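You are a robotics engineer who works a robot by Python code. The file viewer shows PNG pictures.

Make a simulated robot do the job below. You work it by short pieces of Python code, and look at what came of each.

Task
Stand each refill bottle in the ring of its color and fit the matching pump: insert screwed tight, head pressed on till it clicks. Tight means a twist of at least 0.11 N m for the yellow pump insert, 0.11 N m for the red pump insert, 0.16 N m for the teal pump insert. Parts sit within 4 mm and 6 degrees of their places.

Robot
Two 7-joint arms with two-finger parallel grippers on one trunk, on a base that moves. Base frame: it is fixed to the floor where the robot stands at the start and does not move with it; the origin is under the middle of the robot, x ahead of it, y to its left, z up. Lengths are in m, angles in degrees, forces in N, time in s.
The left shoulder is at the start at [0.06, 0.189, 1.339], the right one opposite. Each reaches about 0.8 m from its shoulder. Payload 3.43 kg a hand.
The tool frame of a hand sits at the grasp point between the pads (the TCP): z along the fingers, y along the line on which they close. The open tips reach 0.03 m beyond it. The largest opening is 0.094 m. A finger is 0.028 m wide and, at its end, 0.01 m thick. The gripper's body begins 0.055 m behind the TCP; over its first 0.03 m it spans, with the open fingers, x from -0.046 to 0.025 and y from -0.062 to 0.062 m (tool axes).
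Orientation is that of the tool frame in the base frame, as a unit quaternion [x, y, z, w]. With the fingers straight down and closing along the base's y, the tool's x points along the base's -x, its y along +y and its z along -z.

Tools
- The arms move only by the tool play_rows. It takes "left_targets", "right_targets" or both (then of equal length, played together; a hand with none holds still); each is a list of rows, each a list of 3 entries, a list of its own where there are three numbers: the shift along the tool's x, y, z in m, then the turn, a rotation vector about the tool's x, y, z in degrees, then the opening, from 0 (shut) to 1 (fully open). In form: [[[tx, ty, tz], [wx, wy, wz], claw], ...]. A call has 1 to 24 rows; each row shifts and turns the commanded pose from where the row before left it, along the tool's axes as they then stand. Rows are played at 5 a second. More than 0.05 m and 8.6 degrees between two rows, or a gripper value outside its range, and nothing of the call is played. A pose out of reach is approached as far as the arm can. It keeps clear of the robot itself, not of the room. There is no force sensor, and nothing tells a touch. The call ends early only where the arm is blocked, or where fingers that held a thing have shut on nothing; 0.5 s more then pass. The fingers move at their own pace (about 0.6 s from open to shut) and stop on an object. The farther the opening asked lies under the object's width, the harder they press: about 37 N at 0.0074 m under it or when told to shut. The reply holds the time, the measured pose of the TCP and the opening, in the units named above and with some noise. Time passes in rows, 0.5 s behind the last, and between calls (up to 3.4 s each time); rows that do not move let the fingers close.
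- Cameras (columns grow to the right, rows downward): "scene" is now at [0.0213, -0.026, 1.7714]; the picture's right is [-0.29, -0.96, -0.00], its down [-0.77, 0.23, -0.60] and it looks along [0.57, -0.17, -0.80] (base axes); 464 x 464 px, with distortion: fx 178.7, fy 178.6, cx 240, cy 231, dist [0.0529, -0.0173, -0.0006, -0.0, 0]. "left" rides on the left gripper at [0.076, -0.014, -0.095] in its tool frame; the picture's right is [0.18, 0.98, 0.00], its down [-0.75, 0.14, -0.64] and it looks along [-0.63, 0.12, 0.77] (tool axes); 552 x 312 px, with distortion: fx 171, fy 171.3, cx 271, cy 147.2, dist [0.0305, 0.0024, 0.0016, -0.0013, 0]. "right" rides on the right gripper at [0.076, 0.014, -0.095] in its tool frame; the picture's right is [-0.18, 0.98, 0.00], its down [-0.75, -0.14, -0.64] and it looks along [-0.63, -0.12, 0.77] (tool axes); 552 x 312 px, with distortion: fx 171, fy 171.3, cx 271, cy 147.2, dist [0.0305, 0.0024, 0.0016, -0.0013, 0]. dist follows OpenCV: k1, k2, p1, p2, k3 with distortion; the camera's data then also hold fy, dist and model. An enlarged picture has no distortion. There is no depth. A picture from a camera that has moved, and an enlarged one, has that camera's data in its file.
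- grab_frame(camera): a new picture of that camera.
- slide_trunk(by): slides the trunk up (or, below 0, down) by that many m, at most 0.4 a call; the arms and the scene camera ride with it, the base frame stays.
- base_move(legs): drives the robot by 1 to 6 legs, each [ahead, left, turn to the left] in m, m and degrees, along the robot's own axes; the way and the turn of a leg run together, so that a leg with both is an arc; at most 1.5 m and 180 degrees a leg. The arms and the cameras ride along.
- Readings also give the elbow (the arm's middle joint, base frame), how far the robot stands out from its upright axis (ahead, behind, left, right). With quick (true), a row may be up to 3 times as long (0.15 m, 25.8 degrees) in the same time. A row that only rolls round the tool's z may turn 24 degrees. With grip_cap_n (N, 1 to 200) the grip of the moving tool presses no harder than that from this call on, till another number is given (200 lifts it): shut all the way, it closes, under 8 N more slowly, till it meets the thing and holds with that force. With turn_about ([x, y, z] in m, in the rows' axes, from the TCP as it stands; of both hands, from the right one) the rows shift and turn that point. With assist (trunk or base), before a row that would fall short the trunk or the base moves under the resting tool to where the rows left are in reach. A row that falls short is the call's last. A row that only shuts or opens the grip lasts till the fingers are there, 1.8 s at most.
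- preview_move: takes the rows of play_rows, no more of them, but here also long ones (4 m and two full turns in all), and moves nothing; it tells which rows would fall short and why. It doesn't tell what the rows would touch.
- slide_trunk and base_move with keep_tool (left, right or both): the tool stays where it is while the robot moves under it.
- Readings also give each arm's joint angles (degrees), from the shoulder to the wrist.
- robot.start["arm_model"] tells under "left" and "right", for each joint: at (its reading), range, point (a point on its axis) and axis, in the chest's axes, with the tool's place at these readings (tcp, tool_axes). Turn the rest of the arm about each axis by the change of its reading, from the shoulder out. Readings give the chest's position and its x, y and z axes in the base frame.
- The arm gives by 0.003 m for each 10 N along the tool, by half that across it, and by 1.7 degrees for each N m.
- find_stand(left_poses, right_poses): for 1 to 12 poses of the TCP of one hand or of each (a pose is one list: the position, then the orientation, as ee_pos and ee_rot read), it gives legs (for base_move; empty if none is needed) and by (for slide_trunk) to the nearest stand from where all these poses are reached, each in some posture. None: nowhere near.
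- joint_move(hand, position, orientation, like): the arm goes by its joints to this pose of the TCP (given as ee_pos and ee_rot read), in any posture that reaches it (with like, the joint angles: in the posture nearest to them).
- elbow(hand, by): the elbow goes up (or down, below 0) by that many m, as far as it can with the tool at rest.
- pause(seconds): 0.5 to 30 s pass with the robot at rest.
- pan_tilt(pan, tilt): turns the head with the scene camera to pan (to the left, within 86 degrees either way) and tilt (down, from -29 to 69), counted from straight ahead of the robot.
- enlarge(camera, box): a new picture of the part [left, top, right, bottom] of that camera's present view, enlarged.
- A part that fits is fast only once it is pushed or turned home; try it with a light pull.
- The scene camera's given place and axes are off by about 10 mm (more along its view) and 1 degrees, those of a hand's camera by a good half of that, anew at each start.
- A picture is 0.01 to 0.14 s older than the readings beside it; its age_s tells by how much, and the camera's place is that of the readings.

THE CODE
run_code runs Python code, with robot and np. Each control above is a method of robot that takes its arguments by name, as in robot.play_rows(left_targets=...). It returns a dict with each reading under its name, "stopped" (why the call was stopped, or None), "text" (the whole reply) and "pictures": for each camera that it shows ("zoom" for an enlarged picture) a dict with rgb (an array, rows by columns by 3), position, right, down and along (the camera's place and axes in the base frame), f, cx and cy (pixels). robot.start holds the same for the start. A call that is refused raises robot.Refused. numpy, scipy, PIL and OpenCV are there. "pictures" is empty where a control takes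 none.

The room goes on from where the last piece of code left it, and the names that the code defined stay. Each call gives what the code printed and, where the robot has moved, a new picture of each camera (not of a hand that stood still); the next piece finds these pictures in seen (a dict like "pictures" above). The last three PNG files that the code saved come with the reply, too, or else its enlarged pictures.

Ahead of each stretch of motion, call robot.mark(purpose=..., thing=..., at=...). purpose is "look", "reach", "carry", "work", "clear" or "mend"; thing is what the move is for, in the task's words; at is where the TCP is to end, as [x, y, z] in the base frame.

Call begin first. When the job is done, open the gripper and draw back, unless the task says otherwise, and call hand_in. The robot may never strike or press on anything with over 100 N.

Request:
begin()

```text
The code runs in /workdir/runs/start0.
time_s: 0.0
left_ee_pos: [0.3498, -0.0222, 1.2038]
left_ee_rot: [-0.001, 1.0, 0.002, -0.001]
left_finger_gap: 0.0941
left_joint angles: [-36.0, 23.2, 5.7, 115.1, 0.0, 36.0, 36.0]
left_elbow: [0.1959, 0.0875, 1.6044]
right_ee_pos: [0.3131, -0.3489, 1.1754]
right_ee_rot: [0.0, 1.0, 0.0, -0.001]
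right_finger_gap: 0.0939
right_joint angles: [32.2, 12.6, 19.3, 121.9, 0.0, 26.2, -32.2]
right_elbow: [0.1846, -0.267, 1.6085]
trunk travel left (down, up): [-0.911, 0.079]
robot x, y, heading: [0.0019, 0.002, -0.0]
stands out: [0.405, 0.23, 0.279, 0.411]
chest position: [0.0008, -0.0016, 1.3392]
chest axes: [[1.0, 0.0, -0.0011], [0.0, 1.0, 0.0011], [0.0011, -0.0011, 1.0]]
head pan, tilt: [-16.9, 53.2]
at 0 s; pictures: scene, right, left
```

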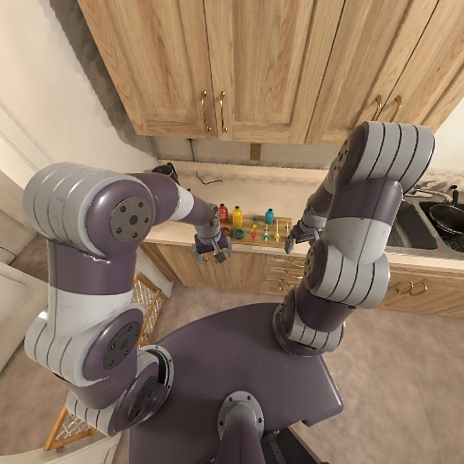

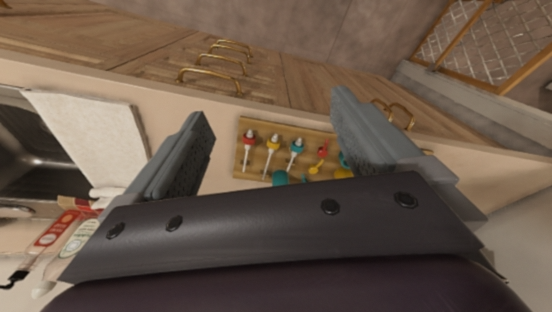

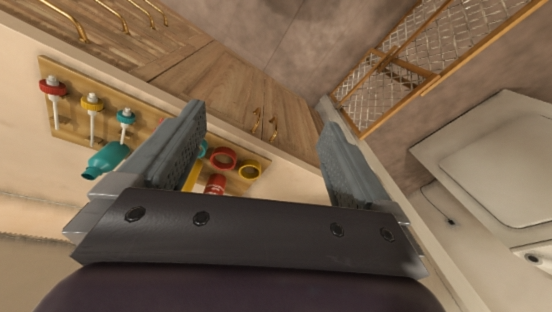

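```python
from PIL import Image
import cv2
print(robot.start.keys())
print(robot.start['text'])
for k,v in robot.start['pictures'].items():
    print(k,{a:(b if a!='rgb' else b.shape) for a,b in v.items()})
print(robot.start['arm_model'])
r=robot.enlarge(camera='scene',box=[200,180,310,270])
z=r['pictures']['zoom']
print({a:(b if a!='rgb' else b.shape) for a,b in z.items()})
print(r['text'])
```

```text
dict_keys(['stopped', 'text', 'time_s', 'left_ee_pos', 'left_ee_rot', 'left_finger_gap', 'left_joint angles', 'left_elbow', 'right_ee_pos', 'right_ee_rot', 'right_finger_gap', 'right_joint angles', 'right_elbow', 'trunk travel left (down, up)', 'robot x, y, heading', 'stands out', 'chest position', 'chest axes', 'head pan, tilt', 'pictures', 'arm_model'])
time_s: 0.0
left_ee_pos: [0.3498, -0.0222, 1.2038]
left_ee_rot: [-0.001, 1.0, 0.002, -0.001]
left_finger_gap: 0.0941
left_joint angles: [-36.0, 23.2, 5.7, 115.1, 0.0, 36.0, 36.0]
left_elbow: [0.1959, 0.0875, 1.6044]
right_ee_pos: [0.3131, -0.3489, 1.1754]
right_ee_rot: [0.0, 1.0, 0.0, -0.001]
right_finger_gap: 0.0939
right_joint angles: [32.2, 12.6, 19.3, 121.9, 0.0, 26.2, -32.2]
right_elbow: [0.1846, -0.267, 1.6085]
trunk travel left (down, up): [-0.911, 0.079]
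robot x, y, heading: [0.0019, 0.002, -0.0]
stands out: [0.405, 0.23, 0.279, 0.411]
chest position: [0.0008, -0.0016, 1.3392]
chest axes: [[1.0, 0.0, -0.0011], [0.0, 1.0, 0.0011], [0.0011, -0.0011, 1.0]]
head pan, tilt: [-16.9, 53.2]
scene {'position': array([ 0.0213, -0.026 ,  1.7714]), 'right': array([-2.911e-01, -9.567e-01, -7.000e-04]), 'down': array([-0.767 ,  0.2339, -0.5975]), 'along': array([ 0.5717, -0.1734, -0.8019]), 'f': 178.7, 'cx': 240.0, 'cy': 231.0, 'fy': 178.6, 'dist': array([ 0.0529, -0.0173, -0.0006, -0.    ,  0.    ]), 'model': 'radial', 'age_s': 0.022, 'rgb': (464, 464, 3)}
right {'position': array([ 0.2377, -0.3357,  1.2721]), 'right': array([1.850e-01, 9.827e-01, 9.000e-04]), 'down': array([ 0.7537, -0.1425,  0.6415]), 'along': array([ 0.6306, -0.118 , -0.7671]), 'f': 171.0, 'cx': 271.0, 'cy': 147.2, 'fy': 171.3, 'dist': array([ 0.0305,  0.0024,  0.0016, -0.0013,  0.    ]), 'model': 'radial', 'age_s': 0.028, 'rgb': (312, 552, 3)}
left {'position': array([ 0.2733, -0.0358,  1.2985]), 'right': array([-0.1845,  0.9828,  0.0013]), 'down': array([0.7543, 0.1406, 0.6413]), 'along': array([ 0.6301,  0.1193, -0.7672]), 'f': 171.0, 'cx': 271.0, 'cy': 147.2, 'fy': 171.3, 'dist': array([ 0.0305,  0.0024,  0.0016, -0.0013,  0.    ]), 'model': 'radial', 'age_s': 0.013, 'rgb': (312, 552, 3)}
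{'left': {'at': [-35.96, 23.17, 5.73, 115.06, 0.0, 36.03, 35.96], 'range': [[-129.0, 129.0], [-18.0, 155.0], [-26.0, 95.0], [2.0, 147.0], [-164.0, 164.0], [-115.0, 55.0], [-172.0, 172.0]], 'point': [[0.0587, 0.1902, -0.0997], [0.0586, 0.1903, 0.0003], [0.109, 0.1537, 0.1463], [0.1955, 0.091, 0.2687], [0.2595, 0.0445, 0.2192], [0.3472, -0.0192, 0.0706], [0.3473, -0.0192, 0.0006]], 'axis': [[-0.0011, 0.0011, 1.0], [0.5873, 0.8094, -0.0002], [0.5873, 0.8094, -0.0002], [0.5873, 0.8094, -0.0002], [-0.477, 0.3463, 0.8078], [0.5873, 0.8094, -0.0002], [-0.0011, 0.0011, 1.0]], 'slides': [False, False, False, False, False, False, False], 'tcp': [0.3474, -0.0194, -0.1344], 'tool_axes': [[-1.0, 0.0001, -0.0011], [0.0001, 1.0, -0.0011], [0.0011, -0.0011, -1.0]]}, 'right': {'at': [32.22, 12.63, 19.33, 121.87, -0.01, 26.18, -32.21], 'range': [[-129.0, 129.0], [-18.0, 155.0], [-26.0, 95.0], [2.0, 147.0], [-164.0, 164.0], [-115.0, 55.0], [-172.0, 172.0]], 'point': [[0.0587, -0.1875, -0.0993], [0.0585, -0.1874, 0.0007], [0.0878, -0.2057, 0.1556], [0.1836, -0.2661, 0.2721], [0.2423, -0.3031, 0.2098], [0.3111, -0.3465, 0.0449], [0.3112, -0.3466, -0.0251]], 'axis': [[0.0011, -0.0011, -1.0], [0.5331, 0.846, -0.0003], [0.5331, 0.846, -0.0003], [0.5331, 0.846, -0.0003], [0.3741, -0.2361, -0.8969], [0.533, 0.8461, -0.0004], [0.0009, -0.0011, -1.0]], 'slides': [False, False, False, False, False, False, False], 'tcp': [0.3113, -0.3468, -0.1601], 'tool_axes': [[-1.0, 0.0, -0.0009], [0.0, 1.0, -0.0011], [0.0009, -0.0011, -1.0]]}}
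{'position': array([ 0.0213, -0.026 ,  1.7714]), 'right': array([-2.911e-01, -9.567e-01, -7.000e-04]), 'down': array([-0.767 ,  0.2339, -0.5975]), 'along': array([ 0.5717, -0.1734, -0.8019]), 'f': 758.9, 'cx': 169.2, 'cy': 257.0, 'age_s': 0.022, 'rgb': (464, 464, 3)}
4.25 times; it has an f, cx and cy of its own
at 0 s; pictures: 002_zoom.png
```

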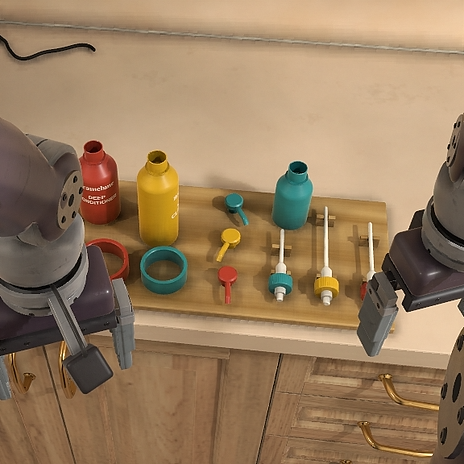

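```python
PICS={}
def zoom(cam,box,name,scale=2):
    r=robot.enlarge(camera=cam,box=box)
    z=r['pictures']['zoom']
    PICS[name]=z
    im=Image.fromarray(z['rgb'])
    im=im.resize((im.width*scale,im.height*scale),Image.LANCZOS)
    im.save(name+'.png')
    print(name,z['f'],z['cx'],z['cy'],z['rgb'].shape)
    return z
zoom('scene',[250,200,300,250],'s1')
zoom('scene',[212,198,262,248],'s2')
zoom('right',[225,110,365,190],'r1')
```

```text
s1 1660.2 -91.8 287.3 (464, 464, 3)
s2 1660.2 259.6 306.1 (464, 464, 3)
r1 675.0 182.2 146.5 (315, 552, 3)
at 0 s; pictures: s1.png, s2.png, r1.png
```

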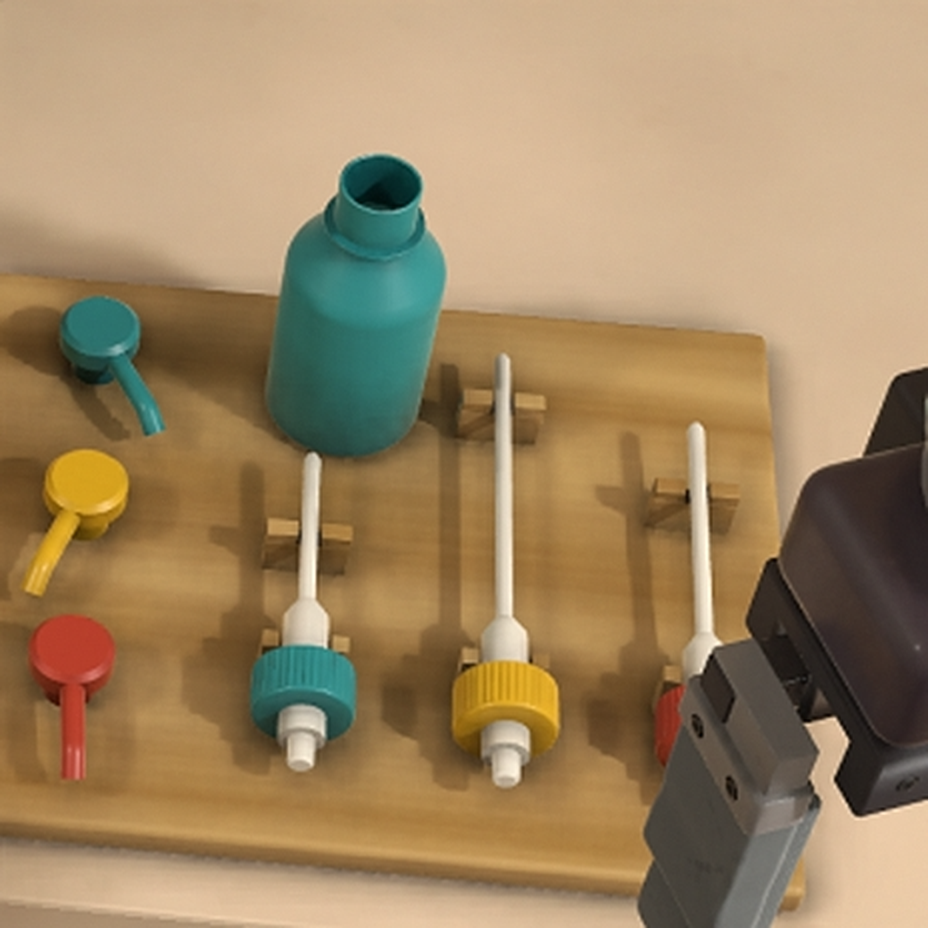

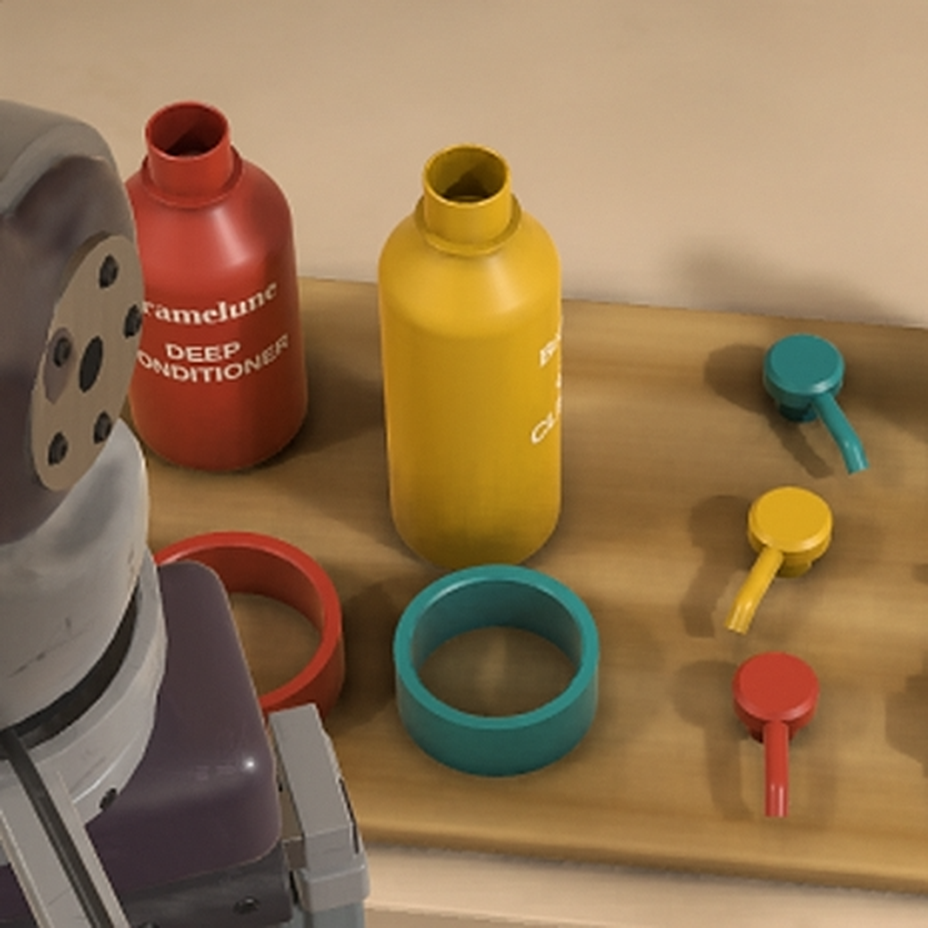

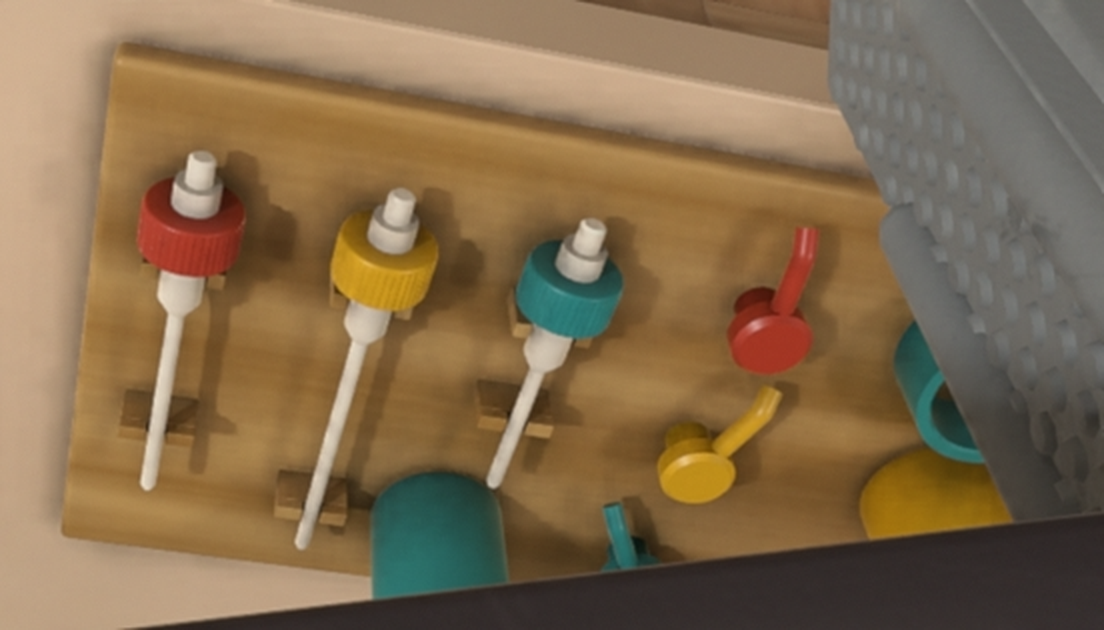

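```python
zoom('left',[175,130,285,200],'l1')
zoom('left',[25,55,185,190],'l2')
zoom('scene',[140,100,380,340],'s0')
```

```text
l1 771.9 458.3 77.6 (315, 552, 3)
l2 404.8 648.3 214.7 (315, 552, 3)
s0 352.3 194.4 252.3 (464, 464, 3)
at 0 s; pictures: l1.png, l2.png, s0.png
```

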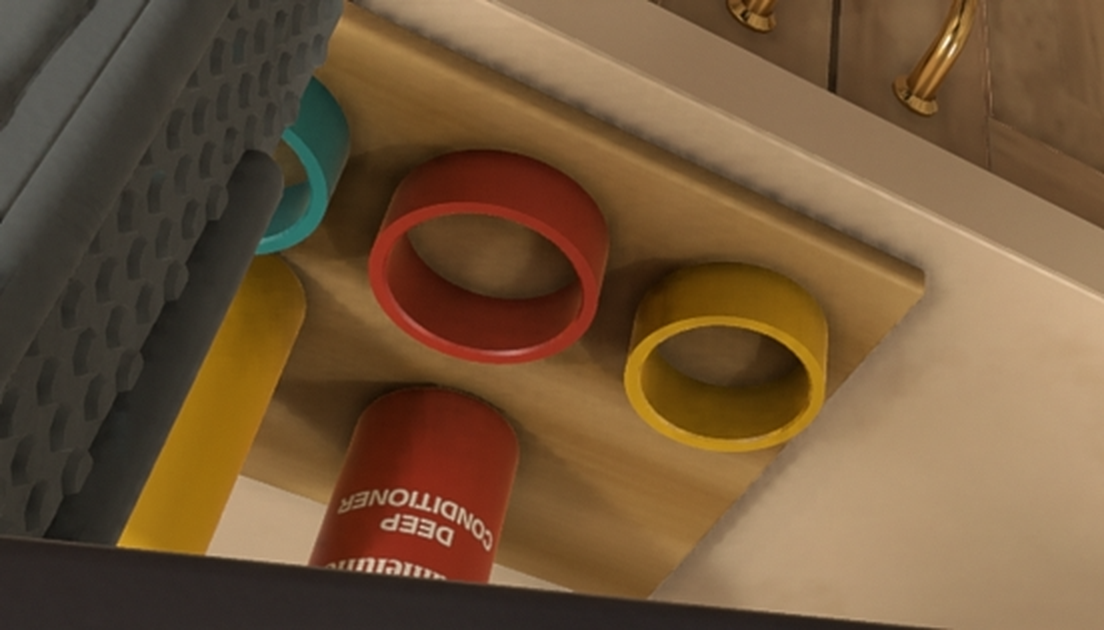

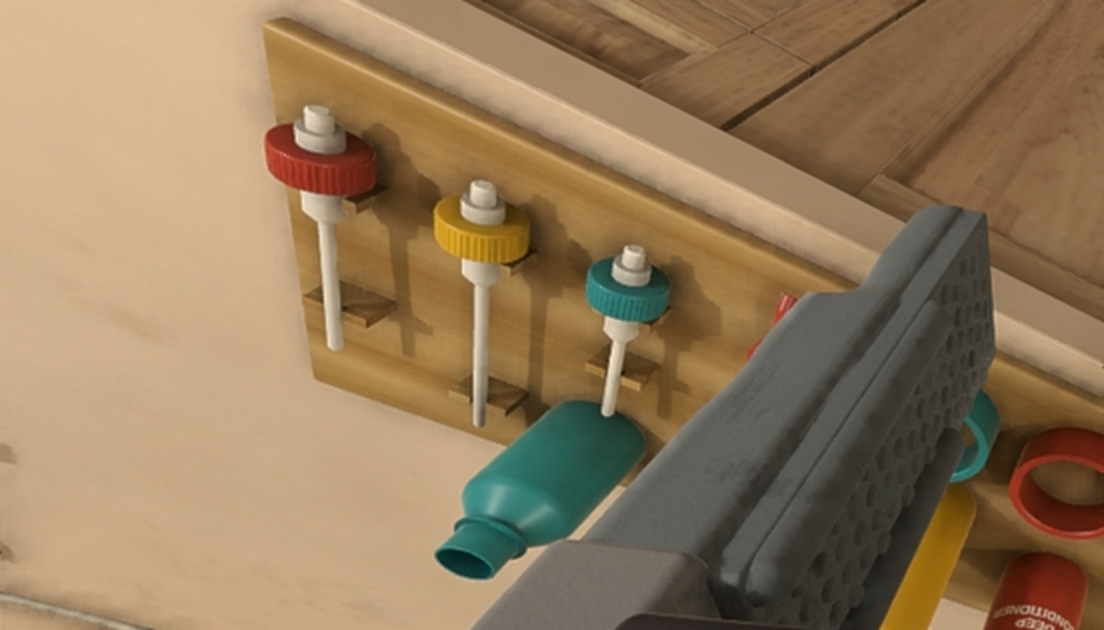

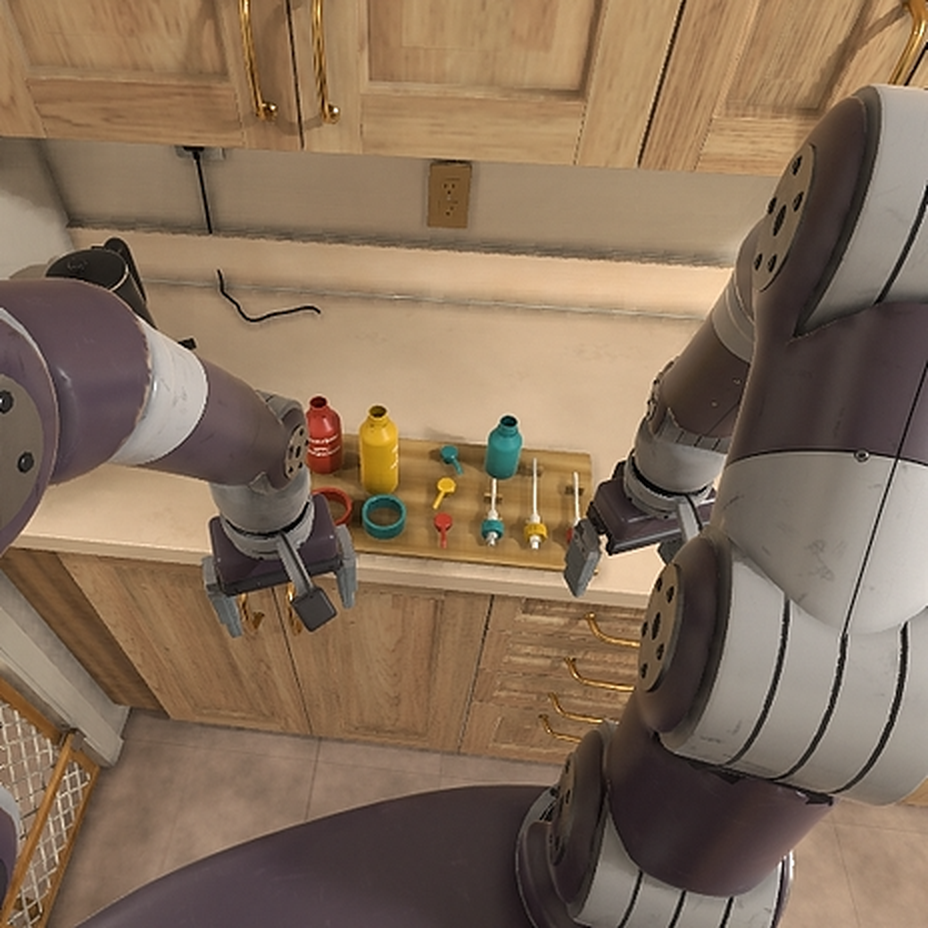

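```python
from scipy.spatial.transform import Rotation as Rot
from scipy.optimize import least_squares
np.set_printoptions(precision=4,suppress=True,linewidth=160)
CORR={'scene':np.zeros(6),'left':np.zeros(6),'right':np.zeros(6)}
CAMOF={'s1':'scene','s2':'scene','s0':'scene','r1':'right','l1':'left','l2':'left'}
def campose(name,corr=None):
    p=PICS[name]; c=(corr or CORR)[CAMOF[name]]
    R=np.stack([p['right'],p['down'],p['along']],1)
    U,_,Vt=np.linalg.svd(R); R=U@Vt
    return np.array(p['position'])+R@c[:3], R@Rot.from_rotvec(c[3:]).as_matrix()
def proj(name,X,corr=None,s=2):
    p=PICS[name]; o,R=campose(name,corr)
    q=(np.atleast_2d(X)-o)@R
    x=q[:,0]/q[:,2]; y=q[:,1]/q[:,2]
    if 'dist' in p:
        k1,k2,p1,p2,k3=p['dist']; r2=x*x+y*y; d=1+k1*r2+k2*r2*r2+k3*r2**3
        x,y=x*d+2*p1*x*y+p2*(r2+2*x*x), y*d+p1*(r2+2*y*y)+2*p2*x*y
    uv=np.stack([p['f']*x+p['cx'],p.get('fy',p['f'])*y+p['cy']],1)
    uv=(uv+0.5)*s-0.5
    return uv[0] if np.ndim(X)==1 else uv
def ray(name,uv,corr=None,s=2):
    p=PICS[name]; o,R=campose(name,corr)
    u,v=(np.array(uv,float)+0.5)/s-0.5
    if 'dist' in p:
        K=np.array([[p['f'],0,p['cx']],[0,p['fy'],p['cy']],[0,0,1]])
        x,y=cv2.undistortPoints(np.array([[[u,v]]]),K,np.array(p['dist']))[0,0]
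    else: x,y=(u-p['cx'])/p['f'],(v-p['cy'])/p['f']
    d=R@np.array([x,y,1]); return o,d/np.linalg.norm(d)
def tri(obs,corr=None):
    A=np.zeros((3,3));b=np.zeros(3)
    for n,uv in obs.items():
        o,d=ray(n,uv,corr); M=np.eye(3)-np.outer(d,d); A+=M;b+=M@o
    return np.linalg.solve(A,b)
def onz(name,uv,z,s=2):
    o,d=ray(name,uv,s=s); return o+d*(z-o[2])/d[2]
OBS={
'teal_stem':{'s1':(301,762),'r1':(591,227),'l2':(634,251)},
'yel_stem':{'s1':(506,779),'r1':(401,195),'l2':(482,186)},
'red_stem':{'r1':(201,159),'l2':(317,111)},
'teal_end':{'s1':(313,458),'r1':(493,483),'l2':(608,412)},
'yel_end':{'s1':(503,359),'r1':(301,544),'l2':(480,423)},
'red_end':{'s1':(696,427),'r1':(148,486),'l2':(336,346)},
'red_head':{'s1':(72,646),'r1':(770,346),'s2':(776,684)},
'yel_head':{'s1':(86,478),'r1':(696,478),'s2':(790,516)},
'teal_mouth':{'s1':(381,182),'l2':(465,561)},
'b_far_r':{'s1':(764,337),'r1':(63,534),'l2':(314,377)},
'b_near_r':{'r1':(119,54),'l2':(264,28)},
}
for k,o in OBS.items():
    X=tri(o); print(k,X,[np.round(proj(n,X)-uv,1) for n,uv in o.items()])
def BA(OBS,extra=None,sig=1.5):
    keys=list(OBS); cams=['scene','left','right']
    x0=np.concatenate([CORR[c] for c in cams]+[tri(OBS[k]) for k in keys])
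    def un(x):
        return {c:x[6*i:6*i+6] for i,c in enumerate(cams)},{k:x[18+3*i:21+3*i] for i,k in enumerate(keys)}
    def f(x):
        c,P=un(x); r=[]
        for k in keys:
            for n,uv in OBS[k].items(): r+=list((proj(n,P[k],c)-uv)/sig)
        r+=list(c['scene']/np.array([.006,.006,.01,.01,.01,.01]))
        for h in ['left','right']: r+=list(c[h]/np.array([.0035,.0035,.005,.006,.006,.006]))
        if extra: r+=list(extra(c,P))
        return np.array(r)
    s=least_squares(f,x0,x_scale=0.01); return un(s.x)+(s,)
c,P,s=BA(OBS)
print(c)
for k in P: print(k,P[k],[np.round(proj(n,P[k],c)-uv,1) for n,uv in OBS[k].items()])
```

```text
teal_stem [ 0.5048 -0.3169  0.9419] [array([-21.8,   2.9]), array([-8.5, 24.1]), array([ -7. , -17.5])]
yel_stem [ 0.4821 -0.3733  0.9416] [array([-22.1,   1.3]), array([-10.1,  24.9]), array([ -6.8, -19.7])]
red_stem [ 0.4607 -0.4271  0.9385] [array([ 1.8, 25.5]), array([  2.6, -17.8])]
teal_end [ 0.6114 -0.3617  0.9446] [array([-25.7,   0.5]), array([-8.9, 17.9]), array([ -6.9, -14.4])]
yel_end [ 0.6374 -0.4395  0.9393] [array([-26.3,  -3.4]), array([-9.9, 16. ]), array([ -5.9, -15.3])]
red_end [ 0.5925 -0.4876  0.9406] [array([-25.3,  -5.7]), array([-11.5,  15.4]), array([ -4.9, -16.5])]
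red_head [ 0.5489 -0.2653  0.9588] [array([-1.7, 12. ]), array([-6.5, 21.7]), array([-2.9, 11.6])]
yel_head [ 0.6096 -0.291   0.9567] [array([-3.6, 12.1]), array([-8.9, 20.7]), array([-4.8, 11.7])]
teal_mouth [ 0.6554 -0.3958  1.0231] [array([-15.3, -13.6]), array([ -8.3, -10.5])]
b_far_r [ 0.6385 -0.5402  0.9175] [array([-25.2,  -7.9]), array([-10.8,  14.6]), array([ -4. , -16.9])]
b_near_r [ 0.4321 -0.4455  0.9232] [array([ 3.8, 33.2]), array([  0.6, -24.3])]
{'scene': array([ 0.0032,  0.0031,  0.0048, -0.0007, -0.009 , -0.0101]), 'left': array([ 0.0032, -0.0026, -0.0065,  0.0061, -0.0044,  0.009 ]), 'right': array([-0.0005,  0.0044,  0.0067, -0.0045, -0.0017, -0.0006])}
teal_stem [ 0.5025 -0.3165  0.9434] [array([ 0.3, -0.2]), array([ 0.2, -0.3]), array([0.2, 0.2])]
yel_stem [ 0.4778 -0.3709  0.9467] [array([0.4, 0.7]), array([0.1, 0.2]), array([0.1, 0.9])]
red_stem [ 0.454  -0.4254  0.9467] [array([-0. , -1.3]), array([-0.5,  1.8])]
teal_end [ 0.6062 -0.3598  0.9481] [array([-0.2, -0.9]), array([ 0.2, -0.5]), array([-0.3, -0.9])]
yel_end [ 0.6282 -0.4342  0.9468] [array([ 0. , -0.6]), array([ 0.3, -0.1]), array([-0., -1.])]
red_end [ 0.5814 -0.4788  0.9517] [array([-0.7, -0.1]), array([-0.4, -0.7]), array([-0.5,  0.6])]
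red_head [ 0.5586 -0.2638  0.9474] [array([0.6, 0.2]), array([-0. ,  0.1]), array([-0.6, -0.2])]
yel_head [ 0.6193 -0.2892  0.9464] [array([0.5, 0.4]), array([-0.2,  0.5]), array([-0.7,  0. ])]
teal_mouth [ 0.6381 -0.3836  1.0338] [array([0.5, 0.5]), array([0.5, 1.1])]
b_far_r [ 0.6245 -0.5285  0.9308] [array([-0.4,  0.1]), array([-0.3,  0.3]), array([ 0. , -0.4])]
b_near_r [ 0.426  -0.4436  0.9305] [array([0.1, 1.9]), array([ 0.8, -2.8])]
at 0 s; pictures: none, as the robot has not moved
```

```python
from scipy.ndimage import map_coordinates, gaussian_filter
CORR.update(c)
def img2(name,s=2):
    im=Image.fromarray(PICS[name]['rgb']); return np.array(im.resize((im.width*s,im.height*s),Image.LANCZOS))
def snap(name,pts,normals,w=4,s=2):
    I=gaussian_filter(img2(name,s).astype(float),(1,1,0)); out=[]
    t=np.arange(-w,w+0.01,0.25)
    for p,n in zip(pts,normals):
        q=p[None]+t[:,None]*n[None]
        v=np.stack([map_coordinates(I[...,k],[q[:,1],q[:,0]],order=3,prefilter=False) for k in range(3)],1)
        g=np.linalg.norm(np.gradient(v,axis=0),axis=1)*np.exp(-(t/w)**2*0.5)
        i=np.argmax(g)
        if 0<i<len(t)-1: out.append(q[i])
    return np.array(out)
def circ_res(name,pts,cen,r,corr=None,s=2):
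    res=[]
    for uv in pts:
        o,d=ray(name,uv,corr,s); X=o+d*(cen[2]-o[2])/d[2]
        e=X-cen; e/=np.linalg.norm(e)
        a=proj(name,np.array([cen+e*r,cen+e*r+1e-4*np.array([-e[1],e[0],0]),cen+e*(r+1e-4)]),corr,s)
        tt=a[1]-a[0]; n=np.array([-tt[1],tt[0]]); n/=np.linalg.norm(n)
        if n@(a[2]-a[0])<0:n=-n
        res.append(n@(np.array(uv)-a[0]))
    return np.array(res)
def cyl_res(name,pts,cen,r,corr=None,s=2,ax=np.array([0,0,1.])):
    res=[]
    for uv in pts:
        o,d=ray(name,uv,corr,s); n=np.cross(d,ax); n/=np.linalg.norm(n)
        res.append((abs((cen-o)@n)-r)*PICS[name]['f']*s/np.linalg.norm(cen-o))
    return np.array(res)
def circ_pts(cen,r,a0=0,a1=360,n=48):
    a=np.radians(np.linspace(a0,a1,n)); return np.array(cen)[None]+r*np.stack([np.cos(a),np.sin(a),0*a],1)
def fitcirc(name,pts,z,s=2):
    Xs=np.array([onz(name,p,z,s) for p in pts]); m=Xs.mean(0)
    sol=least_squares(lambda x:circ_res(name,pts,np.array([x[0],x[1],z]),x[2],s=s),[m[0],m[1],np.linalg.norm(Xs-m,axis=1).mean()],x_scale=.01,loss='soft_l1')
    return sol.x,np.std(sol.fun)
def snapcirc(name,cen,r,a0=0,a1=360,n=36,w=4,s=2):
    A=proj(name,circ_pts(cen,r,a0,a1,n),s=s); B=proj(name,circ_pts(cen,r,a0+.5,a1+.5,n),s=s)
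    T=B-A; N=np.stack([-T[:,1],T[:,0]],1); N/=np.linalg.norm(N,axis=1)[:,None]
    return snap(name,A,N,w,s)
def draw(name,polys=(),pts=(),out=None,s=2,crop=None):
    I=img2(name,s).copy()
    for Pn in polys:
        uv=proj(name,np.array(Pn),s=s); cv2.polylines(I,[np.round(uv*16).astype(np.int32)],False,(0,0,255),1,cv2.LINE_AA,4)
    for p in pts: cv2.circle(I,tuple(np.round(np.array(p)*16).astype(int).tolist()),24,(0,255,0),-1,cv2.LINE_AA,4)
    im=Image.fromarray(I)
    if crop: im=im.crop(crop)
    im.save((out or name+'_o')+'.png')
ZR=0.955
for nm,im_,pts in [('teal','s2',[(393,648),(600,645),(497,564),(497,730)]),('red','l1',[(369,265),(599,298),(465,201),(502,363)]),('yel','l1',[(624,375),(826,392),(715,316),(738,451)])]:
    print(nm,fitcirc(im_,pts,ZR))
print('red s2',fitcirc('s2',[(160,553),(232,532),(300,553),(340,622),(315,685),(270,712)],ZR))
print('teal l1',fitcirc('l1',[(290,128),(318,160),(328,200),(310,235),(265,254)],ZR))
zoom('scene',[208,196,268,256],'s3')
zoom('left',[180,135,272,187],'l3')
zoom('left',[70,120,150,190],'l4')
CAMOF.update(s3='scene',l3='left',l4='left')
```

```text
teal (array([ 0.5906, -0.1853,  0.0312]), np.float64(0.36365859207998535))
red (array([ 0.6235, -0.1064,  0.0353]), np.float64(0.16723385777017186))
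yel (array([ 0.6571, -0.0279,  0.0333]), np.float64(0.35962223853544323))
red s2 (array([ 0.6208, -0.1081,  0.0354]), np.float64(1.0762209391899107))
teal l1 (array([ 0.5915, -0.1839,  0.0318]), np.float64(0.04022811522120802))
s3 1385.2 247.5 270.3 (464, 464, 3)
l3 1037.4 546.0 74.1 (315, 552, 3)
l4 784.8 988.4 122.9 (315, 552, 3)
at 0 s; pictures: s3.png, l3.png, l4.png
```

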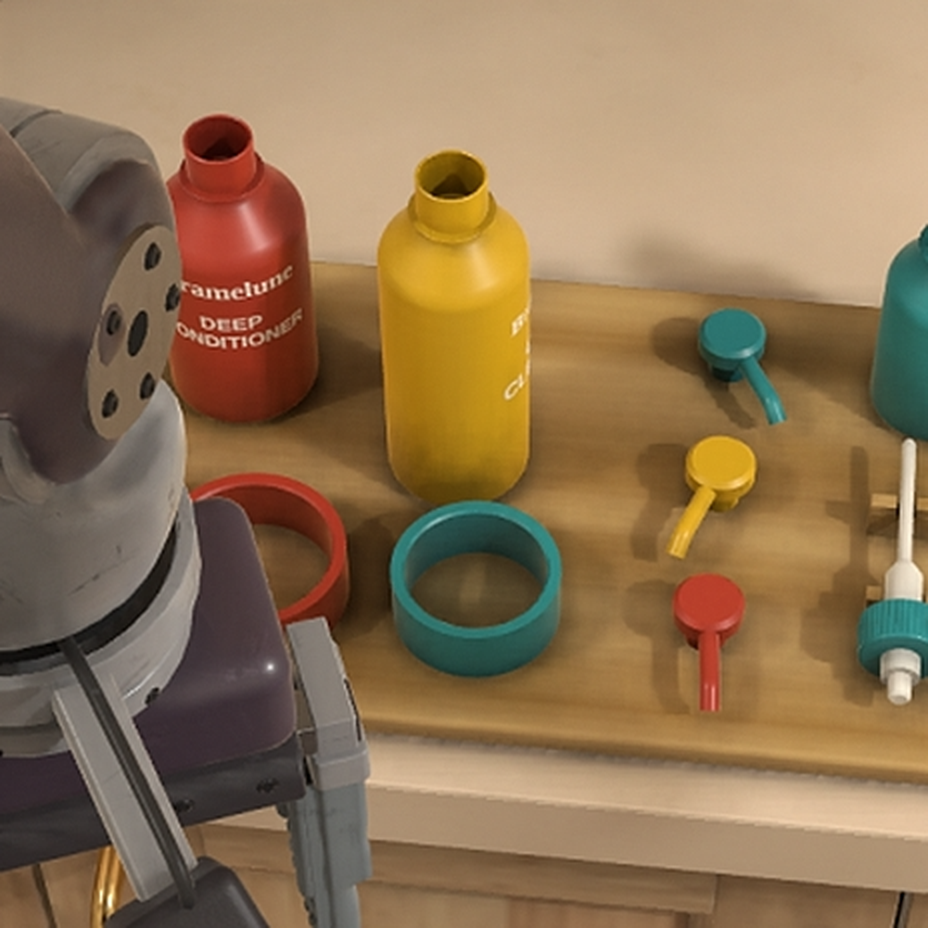

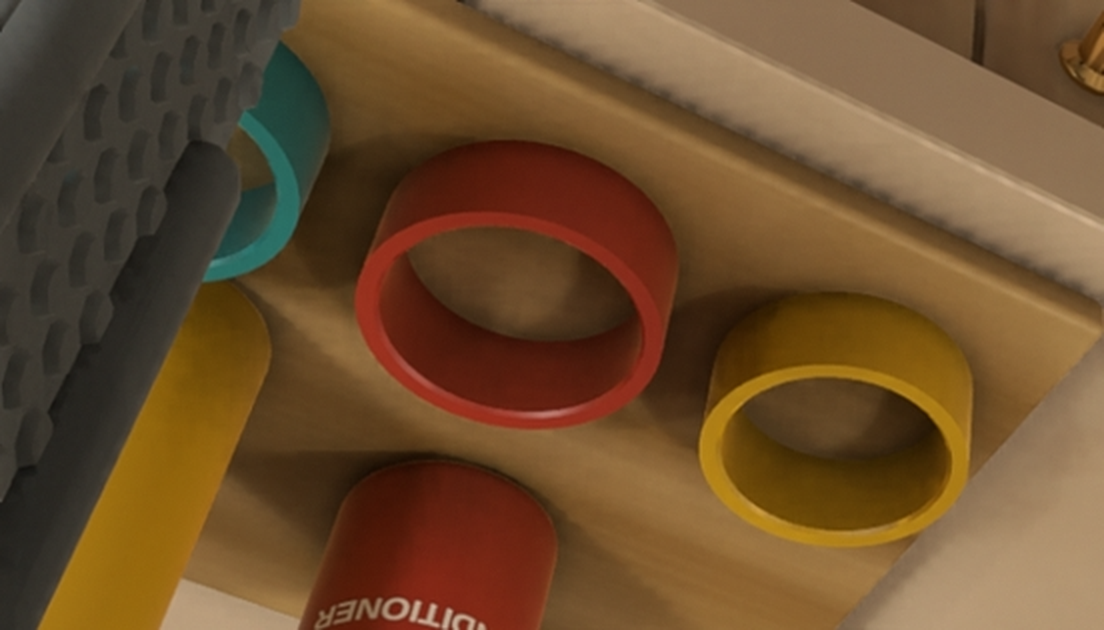

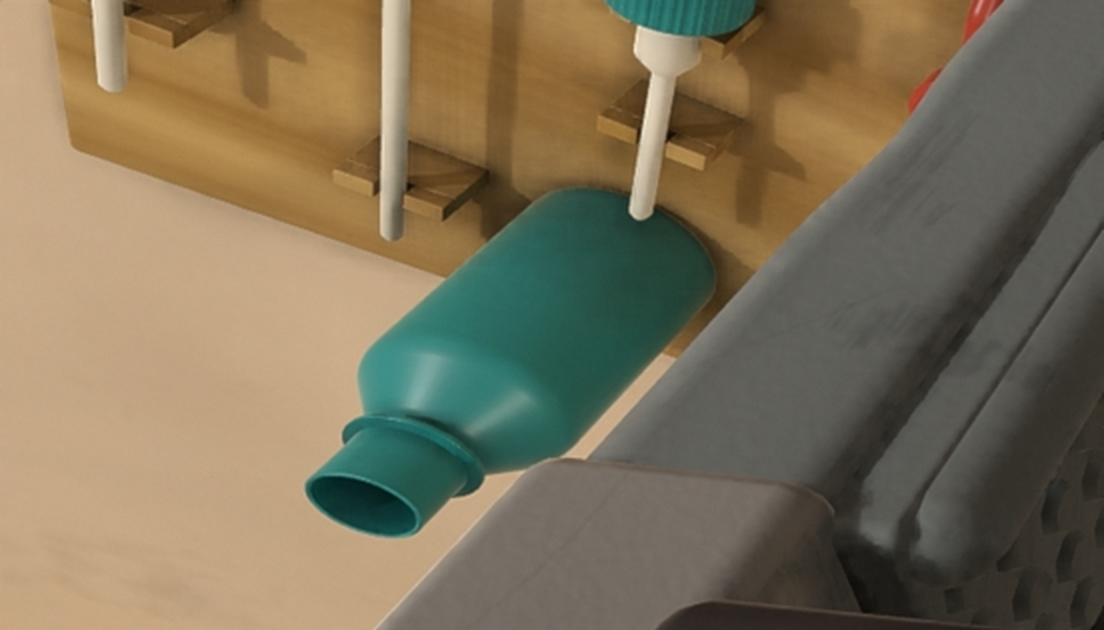

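```python
class Fit:
    def __init__(s): s.p={}; s.terms=[]
    def add(s,name,fn): s.terms.append((name,fn))
    def solve(s,verbose=True,free=None):
        keys=[k for k in s.p if free is None or k in free]; sh=[np.size(s.p[k]) for k in keys]; off=np.cumsum([0]+sh)
        def un(x):
            d=dict(s.p); d.update({k:(x[off[i]:off[i+1]] if sh[i]>1 else x[off[i]]) for i,k in enumerate(keys)}); return d
        def f(x):
            p=un(x); return np.concatenate([np.atleast_1d(fn(p)).ravel() for n,fn in s.terms])
        sol=least_squares(f,np.concatenate([np.atleast_1d(s.p[k]) for k in keys]),x_scale=.01,loss='soft_l1',f_scale=2.0,max_nfev=25)
        s.p=un(sol.x); C=np.linalg.pinv(sol.jac.T@sol.jac); sd=np.sqrt(np.diag(C))
        if verbose:
            for i,k in enumerate(keys): print(k,np.round(s.p[k],4),'+-',np.round(sd[off[i]:off[i+1]],4))
            print({n:round(float(np.sqrt(np.mean(np.square(fn(s.p))))),2) for n,fn in s.terms})
def rays(name,pts,corr=None,s=2):
    p=PICS[name]; o,R=campose(name,corr)
    uv=(np.array(pts,float)+0.5)/s-0.5
    if 'dist' in p:
        K=np.array([[p['f'],0,p['cx']],[0,p['fy'],p['cy']],[0,0,1]])
        xy=cv2.undistortPoints(uv[:,None,:],K,np.array(p['dist']))[:,0]
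    else: xy=(uv-[p['cx'],p['cy']])/p['f']
    d=np.c_[xy,np.ones(len(xy))]@R.T; return o,d/np.linalg.norm(d,axis=1)[:,None]
def circ_res(name,pts,cen,r,corr=None,s=2,ax=np.array([0,0,1.])):
    cen=np.array(cen,float); o,d=rays(name,pts,corr,s); X=o+d*(((cen-o)@ax)/(d@ax))[:,None]
    e=X-cen; e/=np.linalg.norm(e,axis=1)[:,None]; n_=len(e)
    a=proj(name,np.concatenate([cen+e*r,cen+e*r+1e-4*np.cross(ax,e),cen+e*(r+1e-4)]),corr,s)
    a0,a1,a2=a[:n_],a[n_:2*n_],a[2*n_:]
    t=a1-a0; n=np.stack([-t[:,1],t[:,0]],1); n/=np.linalg.norm(n,axis=1)[:,None]
    n*=np.sign((n*(a2-a0)).sum(1))[:,None]
    return (n*(np.array(pts)-a0)).sum(1)
def cyl_res(name,pts,cen,r,corr=None,s=2,ax=np.array([0,0,1.])):
    cen=np.array(cen,float); o,d=rays(name,pts,corr,s); n=np.cross(d,ax); n/=np.linalg.norm(n,axis=1)[:,None]
    return (abs(n@(cen-o))-r)*PICS[name]['f']*s/np.linalg.norm(cen-o)
F=Fit()
for k in CORR: F.p[k]=CORR[k].copy()
F.add('pr_s',lambda p:p['scene']/np.array([.005,.005,.009,.01,.01,.01]))
F.add('pr_l',lambda p:p['left']/np.array([.003,.003,.005,.006,.006,.006]))
F.add('pr_r',lambda p:p['right']/np.array([.003,.003,.005,.006,.006,.006]))
def addpt(k,obs,sig=1.5):
    if k not in F.p: F.p[k]=tri(obs)
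    F.add(k+'_'+''.join(obs),lambda p,k=k,obs=obs:np.concatenate([(proj(n,p[k],p)-uv)/sig for n,uv in obs.items()]))
for k in OBS:
    if k!='b_near_r': addpt(k,OBS[k],3 if k.startswith('b_') else 1.5)
F.p.update(zb=.928,zr=.955,zi=.947,zh=.947,rm=.012)
F.add('lev',lambda p:np.array([p[a+b][2]-p['zi'] for a in('teal','yel','red') for b in('_stem','_end')])/.001)
F.add('levh',lambda p:np.array([p[a+'_head'][2]-p['zh'] for a in('yel','red')])/.0005)
F.p.update(ring_teal=np.array([.5906,-.1853,.0312]),ring_red=np.array([.6225,-.107,.0353]),ring_yel=np.array([.6571,-.0279,.0333]))
def addring(nm,im_,pts,sig=2.):
    F.add('ring_'+nm+im_,lambda p:circ_res(im_,pts,[*p['ring_'+nm][:2],p['zr']],p['ring_'+nm][2],p)/sig)
def addringb(nm,im_,pts,sig=2.):
    F.add('ringb_'+nm+im_,lambda p:circ_res(im_,pts,[*p['ring_'+nm][:2],p['zb']],p['ring_'+nm][2],p)/sig)
addring('teal','s2',snapcirc('s2',[.5906,-.1853,ZR],.0312,n=16,w=3))
addring('red','l3',snapcirc('l3',[.6235,-.1064,ZR],.0353,n=16,w=3))
addring('yel','l3',snapcirc('l3',[.6571,-.0279,ZR],.0333,n=16,w=3))
addring('red','s2',snapcirc('s2',[.6208,-.1081,ZR],.0354,-160,20,n=9,w=3))
addring('teal','l1',[(290,128),(318,160),(328,200),(310,235),(265,254)])
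addringb('teal','s2',[(497,777),(440,761),(555,760)]); addringb('red','l3',[(520,140),(450,150),(610,166)]); addringb('yel','l3',[(830,292),(760,303),(920,316)])
F.p.update(bot_teal=np.array([.638,-.3836,1.034,.025]),bot_yel=np.array([.66,-.19,1.08,.026]),bot_red=np.array([.71,-.12,1.06,.029]))
def addbot(nm,im_,mouth=None,side=None,base=None,sig=1.5):
    k='bot_'+nm
    if mouth is not None: F.add(k+'m'+im_,lambda p:circ_res(im_,mouth,p[k][:3],p['rm'],p)/sig)
    if side is not None: F.add(k+'s'+im_,lambda p:cyl_res(im_,side,[*p[k][:2],.98],p[k][3],p)/sig)
    if base is not None: F.add(k+'b'+im_,lambda p:circ_res(im_,base,[*p[k][:2],p['zb']+.002],p[k][3],p)/sig/1.5)
addbot('teal','s1',[(339,182),(423,183),(381,154),(381,210)],[(284,272),(267,385),(445,278),(421,400)],[(345,455)])
addbot('teal','l4',[(305,490),(420,518),(345,473),(385,537)],[(370,347),(525,211),(590,427),(700,298)],[(590,187),(660,207)])
addbot('teal','r1',None,[(371,530),(372,590),(502,520),(508,575)],[(437,474)])
addbot('yel','s2',[(422,174),(512,174),(467,144),(467,204)],[(378,280),(390,495),(562,275),(562,495)],None)
addbot('yel','l1',None,[(298,330),(208,550)],[(280,258),(302,285)])
addbot('red','s2',[(145,129),(231,128),(188,101),(188,157)],[(294,225),(308,395),(129,405)],[(220,471)])
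addbot('red','l1',None,[(355,430),(311,562),(518,465),(490,578)],[(435,387)])
F.solve()
CORR.update({k:F.p[k] for k in CORR})
```

```text
scene [ 0.0031  0.0063 -0.0026  0.005  -0.0123 -0.0067] +- [0.0032 0.0044 0.0066 0.0045 0.0032 0.0038]
left [ 0.0011 -0.0023 -0.0034  0.0035 -0.      0.0073] +- [0.0026 0.0027 0.004  0.0033 0.0036 0.0038]
right [ 0.0008  0.0063  0.0053 -0.0031 -0.002   0.0058] +- [0.0027 0.0032 0.0042 0.0048 0.0048 0.0043]
teal_stem [ 0.5055 -0.3149  0.9428] +- [0.0052 0.0031 0.0064]
yel_stem [ 0.4817 -0.3703  0.944 ] +- [0.0051 0.0035 0.0064]
red_stem [ 0.4581 -0.4255  0.9431] +- [0.005  0.0041 0.0065]
teal_end [ 0.6125 -0.36    0.9446] +- [0.0065 0.0037 0.0065]
yel_end [ 0.6347 -0.4353  0.9432] +- [0.0069 0.0045 0.0066]
red_end [ 0.5892 -0.482   0.9452] +- [0.0065 0.0049 0.0066]
red_head [ 0.5634 -0.2622  0.9454] +- [0.0058 0.0029 0.0065]
yel_head [ 0.6244 -0.2879  0.9451] +- [0.0065 0.0032 0.0065]
teal_mouth [ 0.6456 -0.3852  1.0299] +- [0.0069 0.0041 0.0058]
b_far_r [ 0.633  -0.5324  0.9242] +- [0.0075 0.0059 0.0074]
zb 0.927 +- [0.0067]
zr 0.9519 +- [0.0065]
zi 0.9438 +- [0.0065]
zh 0.9453 +- [0.0065]
rm 0.0125 +- [0.0002]
ring_teal [ 0.5969 -0.1833  0.0315] +- [0.0061 0.0027 0.0004]
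ring_red [ 0.629  -0.1061  0.0355] +- [0.0064 0.0028 0.0005]
ring_yel [ 0.6625 -0.0272  0.0335] +- [0.0068 0.0033 0.0005]
bot_teal [ 0.6451 -0.3849  1.0307  0.0249] +- [0.0068 0.004  0.0057 0.0004]
bot_yel [ 0.6697 -0.197   1.0811  0.0275] +- [0.007  0.0029 0.0053 0.0004]
bot_red [ 0.7361 -0.1268  1.0559  0.0295] +- [0.0078 0.003  0.0055 0.0004]
{'pr_s': 0.84, 'pr_l': 0.7, 'pr_r': 1.07, 'teal_stem_s1r1l2': 0.43, 'yel_stem_s1r1l2': 0.35, 'red_stem_r1l2': 0.39, 'teal_end_s1r1l2': 0.38, 'yel_end_s1r1l2': 0.37, 'red_end_s1r1l2': 0.63, 'red_head_s1r1s2': 0.34, 'yel_head_s1r1s2': 0.4, 'teal_mouth_s1l2': 0.76, 'b_far_r_s1r1l2': 0.22, 'lev': 0.86, 'levh': 0.25, 'ring_teals2': 0.2, 'ring_redl3': 0.3, 'ring_yell3': 0.15, 'ring_reds2': 0.63, 'ring_teall1': 0.3, 'ringb_teals2': 0.45, 'ringb_redl3': 0.35, 'ringb_yell3': 1.42, 'bot_tealms1': 0.99, 'bot_tealss1': 0.57, 'bot_tealbs1': 0.2, 'bot_tealml4': 0.38, 'bot_tealsl4': 1.52, 'bot_tealbl4': 0.74, 'bot_tealsr1': 0.34, 'bot_tealbr1': 0.73, 'bot_yelms2': 0.98, 'bot_yelss2': 0.41, 'bot_yelsl1': 0.57, 'bot_yelbl1': 0.17, 'bot_redms2': 1.23, 'bot_redss2': 0.48, 'bot_redbs2': 0.09, 'bot_redsl1': 0.91, 'bot_redbl1': 0.17}
at 0 s; pictures: none, as the robot has not moved
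```

```python
YAW=-23.0
RB=Rot.from_euler('z',YAW,degrees=True).as_matrix()
def W(u,v,z): return RB@np.array([u,v,z],float)
def B(X): return RB.T@np.array(X,float)
for k in F.p:
    if k.startswith(('ring_','bot_')): print(k,B([*F.p[k][:2],0])[:2],F.p[k][2:])
    elif np.size(F.p[k])==3: print(k,B(F.p[k]))
print('teal head',B(onz('s1',(100,324),F.p['zh'])))
print('counter edge',B(onz('r1',(500,42),.918)),B(onz('l1',(900,192),.918)),B(onz('s3',(640,812),.918)))
print('board edge',B(onz('r1',(500,108),.922)),B(onz('l1',(700,172),.922)),B(onz('s3',(640,755),.92)))
print('gate foot',B(onz('s0',(100,770),0)),B(onz('s0',(20,925),0)),'wall corner',B(onz('s0',(120,765),0)))
print('cab bottom',B(onz('s0',(400,746),0.05)))
for z in (1.36,1.39,1.42,1.45): print('upper',z,B(onz('s0',(450,158),z)))
print('backsplash',B(onz('s0',(500,304),.918)))
print('handle',B(tri({'s0':(590,618)})) if 0 else [B(onz('s0',(590,618),z)) for z in (.78,.8,.82)])
AM=robot.start['arm_model']
def fk(h,q,full=False):
    m=AM[h]; R=np.eye(3); t=np.zeros(3); pts=[]
    for i in range(7):
        p=np.array(m['point'][i]); pts.append(R@p+t)
        Ri=Rot.from_rotvec(np.array(m['axis'][i])*np.radians(q[i]-m['at'][i])).as_matrix()
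        t=t+R@(p-Ri@p); R=R@Ri
    X=R@np.array(m['tcp'])+t; Rt=R@np.array(m['tool_axes']).T
    return (X,Rt,np.array(pts)) if full else (X,Rt)
def ik(h,X,Rt,chest,q0=None,marg=0):
    cp,cR=chest; Xc=cR.T@(X-cp); Rc=cR.T@Rt; m=AM[h]; rg=np.array(m['range']); q0=np.array(m['at'] if q0 is None else q0,float)
    lo,hi=rg[:,0]+marg,rg[:,1]-marg; q0=np.clip(q0,lo+.01,hi-.01)
    def f(q):
        x,r=fk(h,q); return np.r_[(x-Xc)*1000,Rot.from_matrix(r@Rc.T).as_rotvec()*300,(q-q0)*.002]
    s=least_squares(f,q0,bounds=(lo,hi),max_nfev=60); return s.x,np.linalg.norm(s.fun[:6])
RD=np.diag([-1.,1,-1])
def ori(yaw=0,pitch=90):
    # yaw about vertical from the board's u; pitch 90 = fingers down, 0 = fingers level (camera below)
    return RB@Rot.from_euler('z',yaw,degrees=True).as_matrix()@Rot.from_euler('y',pitch-90,degrees=True).as_matrix()@RD
PL={'yelpick':(W(.693,.08,1.135),ori()),'redpick':(W(.727,.171,1.11),ori()),'yring':(W(.62,.234,1.135),ori()),
    'hold_t':(W(.609,.0645,.978),ori(0,10)),'hold_r':(W(.609,.148,.99),ori(0,10)),'hold_y':(W(.609,.234,.99),ori(0,10)),'pre_y':(W(.55,.234,1.0),ori(0,10)),'pre_t':(W(.55,.0645,.99),ori(0,10))}
PR={'tealpick':(W(.744,-.102,1.09),ori()),'thead':(W(.753,-.021,.965),ori()),'ins_t':(W(.595,-.092,.944),ori(0,0)),'ins_r':(W(.595,-.213,.944),ori(0,0)),'ins_t_up':(W(.58,-.092,1.02),ori(0,0)),
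    'y_hi':(W(.62,.234,1.26),ori(150)),'y_lo':(W(.62,.234,1.095),ori(150)),'t_hi':(W(.62,.0645,1.16),ori(150))}
for (bu,bv,bz) in [(.19,.15,1.339),(.19,.15,1.41),(.17,.15,1.41)]:
    ch=(W(bu,bv,bz),RB); print('stand',bu,bv,bz)
    for h,PP in (('left',PL),('right',PR)):
        for k,(X,Rt) in PP.items():
            q0=np.array(AM[h]['at']); 
            if 'hold' in k or 'pre' in k or 'ins' in k: q0=np.array([q0[0] if h=='left' else -20,90,30,70,0,-90,0])
            if k[1:] in('_hi','_lo'): q0[6]=-120
            q,e=ik(h,X,Rt,ch,q0,2); print(' ',h,k,np.round(q),round(e,1))
```

```text
teal_stem [ 0.5884 -0.0924  0.9428]
yel_stem [ 0.5881 -0.1526  0.944 ]
red_stem [ 0.588  -0.2127  0.9431]
teal_end [ 0.7045 -0.092   0.9446]
yel_end [ 0.7543 -0.1527  0.9432]
red_end [ 0.7307 -0.2135  0.9452]
red_head [ 0.6211 -0.0212  0.9454]
yel_head [ 0.6873 -0.0211  0.9451]
teal_mouth [ 0.7447 -0.1023  1.0299]
b_far_r [ 0.7907 -0.2428  0.9242]
ring_teal [0.6211 0.0645] [0.0315]
ring_red [0.6205 0.1482] [0.0355]
ring_yel [0.6205 0.2339] [0.0335]
bot_teal [ 0.7442 -0.1022] [1.0307 0.0249]
bot_yel [0.6934 0.0803] [1.0811 0.0275]
bot_red [0.7271 0.1708] [1.0559 0.0295]
teal head [ 0.7527 -0.0208  0.9453]
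counter edge [ 0.5455 -0.1316  0.918 ] [0.5411 0.2522 0.918 ] [ 0.5449 -0.0037  0.918 ]
board edge [ 0.5653 -0.1264  0.922 ] [0.566 0.192 0.922] [ 0.5677 -0.0016  0.92  ]
gate foot [0.4556 0.7597 0.    ] [0.1179 0.8132 0.    ] wall corner [0.473 0.715 0.   ]
cab bottom [0.5834 0.0326 0.05  ]
upper 1.36 [0.8361 0.0096 1.36  ]
upper 1.39 [0.7766 0.0075 1.39  ]
upper 1.42 [0.7171 0.0054 1.42  ]
upper 1.45 [0.6576 0.0033 1.45  ]
backsplash [ 1.1648 -0.0921  0.918 ]
handle [array([ 0.5787, -0.2631,  0.78  ]), array([ 0.5675, -0.2581,  0.8   ]), array([ 0.5562, -0.2532,  0.82  ])]
stand 0.19 0.15 1.339
  left yelpick [-30.  58.  -2.  74.  -0.  50.  30.] 0.0
  left redpick [-19.  59.  -1.  76.  -0.  46.  20.] 0.0
  left yring [-16.  35.   8. 108.  -0.  29.  16.] 0.0
  left hold_t [-60.  80.  27.  75.  60. -81.   3.] 0.0
  left hold_r [-50.  74.  36.  86.  49. -90.  12.] 0.0
  left hold_y [ -34.   74.   42.   90.   34. -102.   15.] 0.0
  left pre_y [ -47.   72.   48.   94.   48. -104.   25.] 0.0
  left pre_t [-70.  76.  31.  81.  69. -83.   8.] 0.0
  right tealpick [ 7. 56.  7. 74.  0. 43. -7.] 0.0
  right thead [-2. 76.  6. 62.  0. 36.  2.] 0.0
  right ins_t [  21.   87.   53.   64.  -23. -113.   -9.] 0.0
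  right ins_r [  51.   91.   35.   69.  -52. -100.  -12.] 0.0
  right ins_t_up [  23.   60.   77.   68.  -25. -113.  -10.] 0.0
  right y_hi [ -36.   40.  -12.   97.    0.   53. -114.] 13.0
  right y_lo [ -36.   48.   11.   85.    0.   36. -114.] 0.0
  right t_hi [ -15.   28.   15.  104.    0.   33. -135.] 0.0
stand 0.19 0.15 1.41
  left yelpick [-30.  66.  -1.  71.  -0.  44.  30.] 0.0
  left redpick [-19.  67.   0.  72.  -0.  40.  20.] 0.0
  left yring [-16.  44.  12. 104.  -0.  20.  16.] 0.0
  left hold_t [-60.  97.  22.  60.  60. -80.  -1.] 0.0
  left hold_r [-50.  90.  32.  71.  49. -88.  10.] 0.0
  left hold_y [-34.  89.  38.  75.  34. -99.  13.] 0.0
  left pre_y [ -47.   87.   44.   79.   47. -101.   22.] 0.0
  left pre_t [-70.  92.  26.  66.  69. -82.   5.] 0.0
  right tealpick [ 7. 66.  7. 69.  0. 38. -7.] 0.0
  right thead [-2. 91.  2. 51.  0. 37.  2.] 0.0
  right ins_t [  21.  110.   33.   58.  -22. -110.   -8.] 0.0
  right ins_r [ 51. 111.  26.  53. -52. -96.  -7.] 0.0
  right ins_t_up [  23.   83.   61.   61.  -25. -113.  -10.] 0.0
  right y_hi [ -36.   38.    9.   86.    0.   48. -114.] 0.0
  right y_lo [ -36.   58.   12.   80.    0.   30. -114.] 0.0
  right t_hi [ -15.   37.   19.  101.    0.   24. -135.] 0.0
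stand 0.17 0.15 1.41
  left yelpick [-29.  70.  -3.  65.  -0.  48.  29.] 0.0
  left redpick [-19.  72.  -2.  66.  -0.  45.  19.] 0.0
  left yring [-15.  47.  10. 100.  -0.  23.  15.] 0.0
  left hold_t [-57.  98.  20.  59.  58. -78.  -2.] 0.0
  left hold_r [-47.  91.  30.  70.  46. -87.   8.] 0.0
  left hold_y [-31.  89.  36.  74.  30. -97.  10.] 0.0
  left pre_y [ -42.   87.   43.   79.   42. -101.   19.] 0.0
  left pre_t [-67.  93.  25.  65.  66. -81.   3.] 0.0
  right tealpick [ 7. 71.  4. 63.  0. 42. -7.] 0.0
  right thead [-2. 98. -3. 41.  0. 44.  2.] 0.0
  right ins_t [  19.  110.   32.   57.  -19. -107.   -6.] 0.0
  right ins_r [ 47. 111.  24.  52. -48. -95.  -5.] 0.0
  right ins_t_up [  20.   86.   53.   66.  -22. -113.   -9.] 0.0
  right y_hi [ -35.   41.    8.   81.    0.   51. -115.] 0.0
  right y_lo [ -35.   61.   10.   76.    0.   33. -115.] 0.0
  right t_hi [ -15.   40.   17.   97.    0.   27. -136.] 0.0
at 0 s; pictures: none, as the robot has not moved
```

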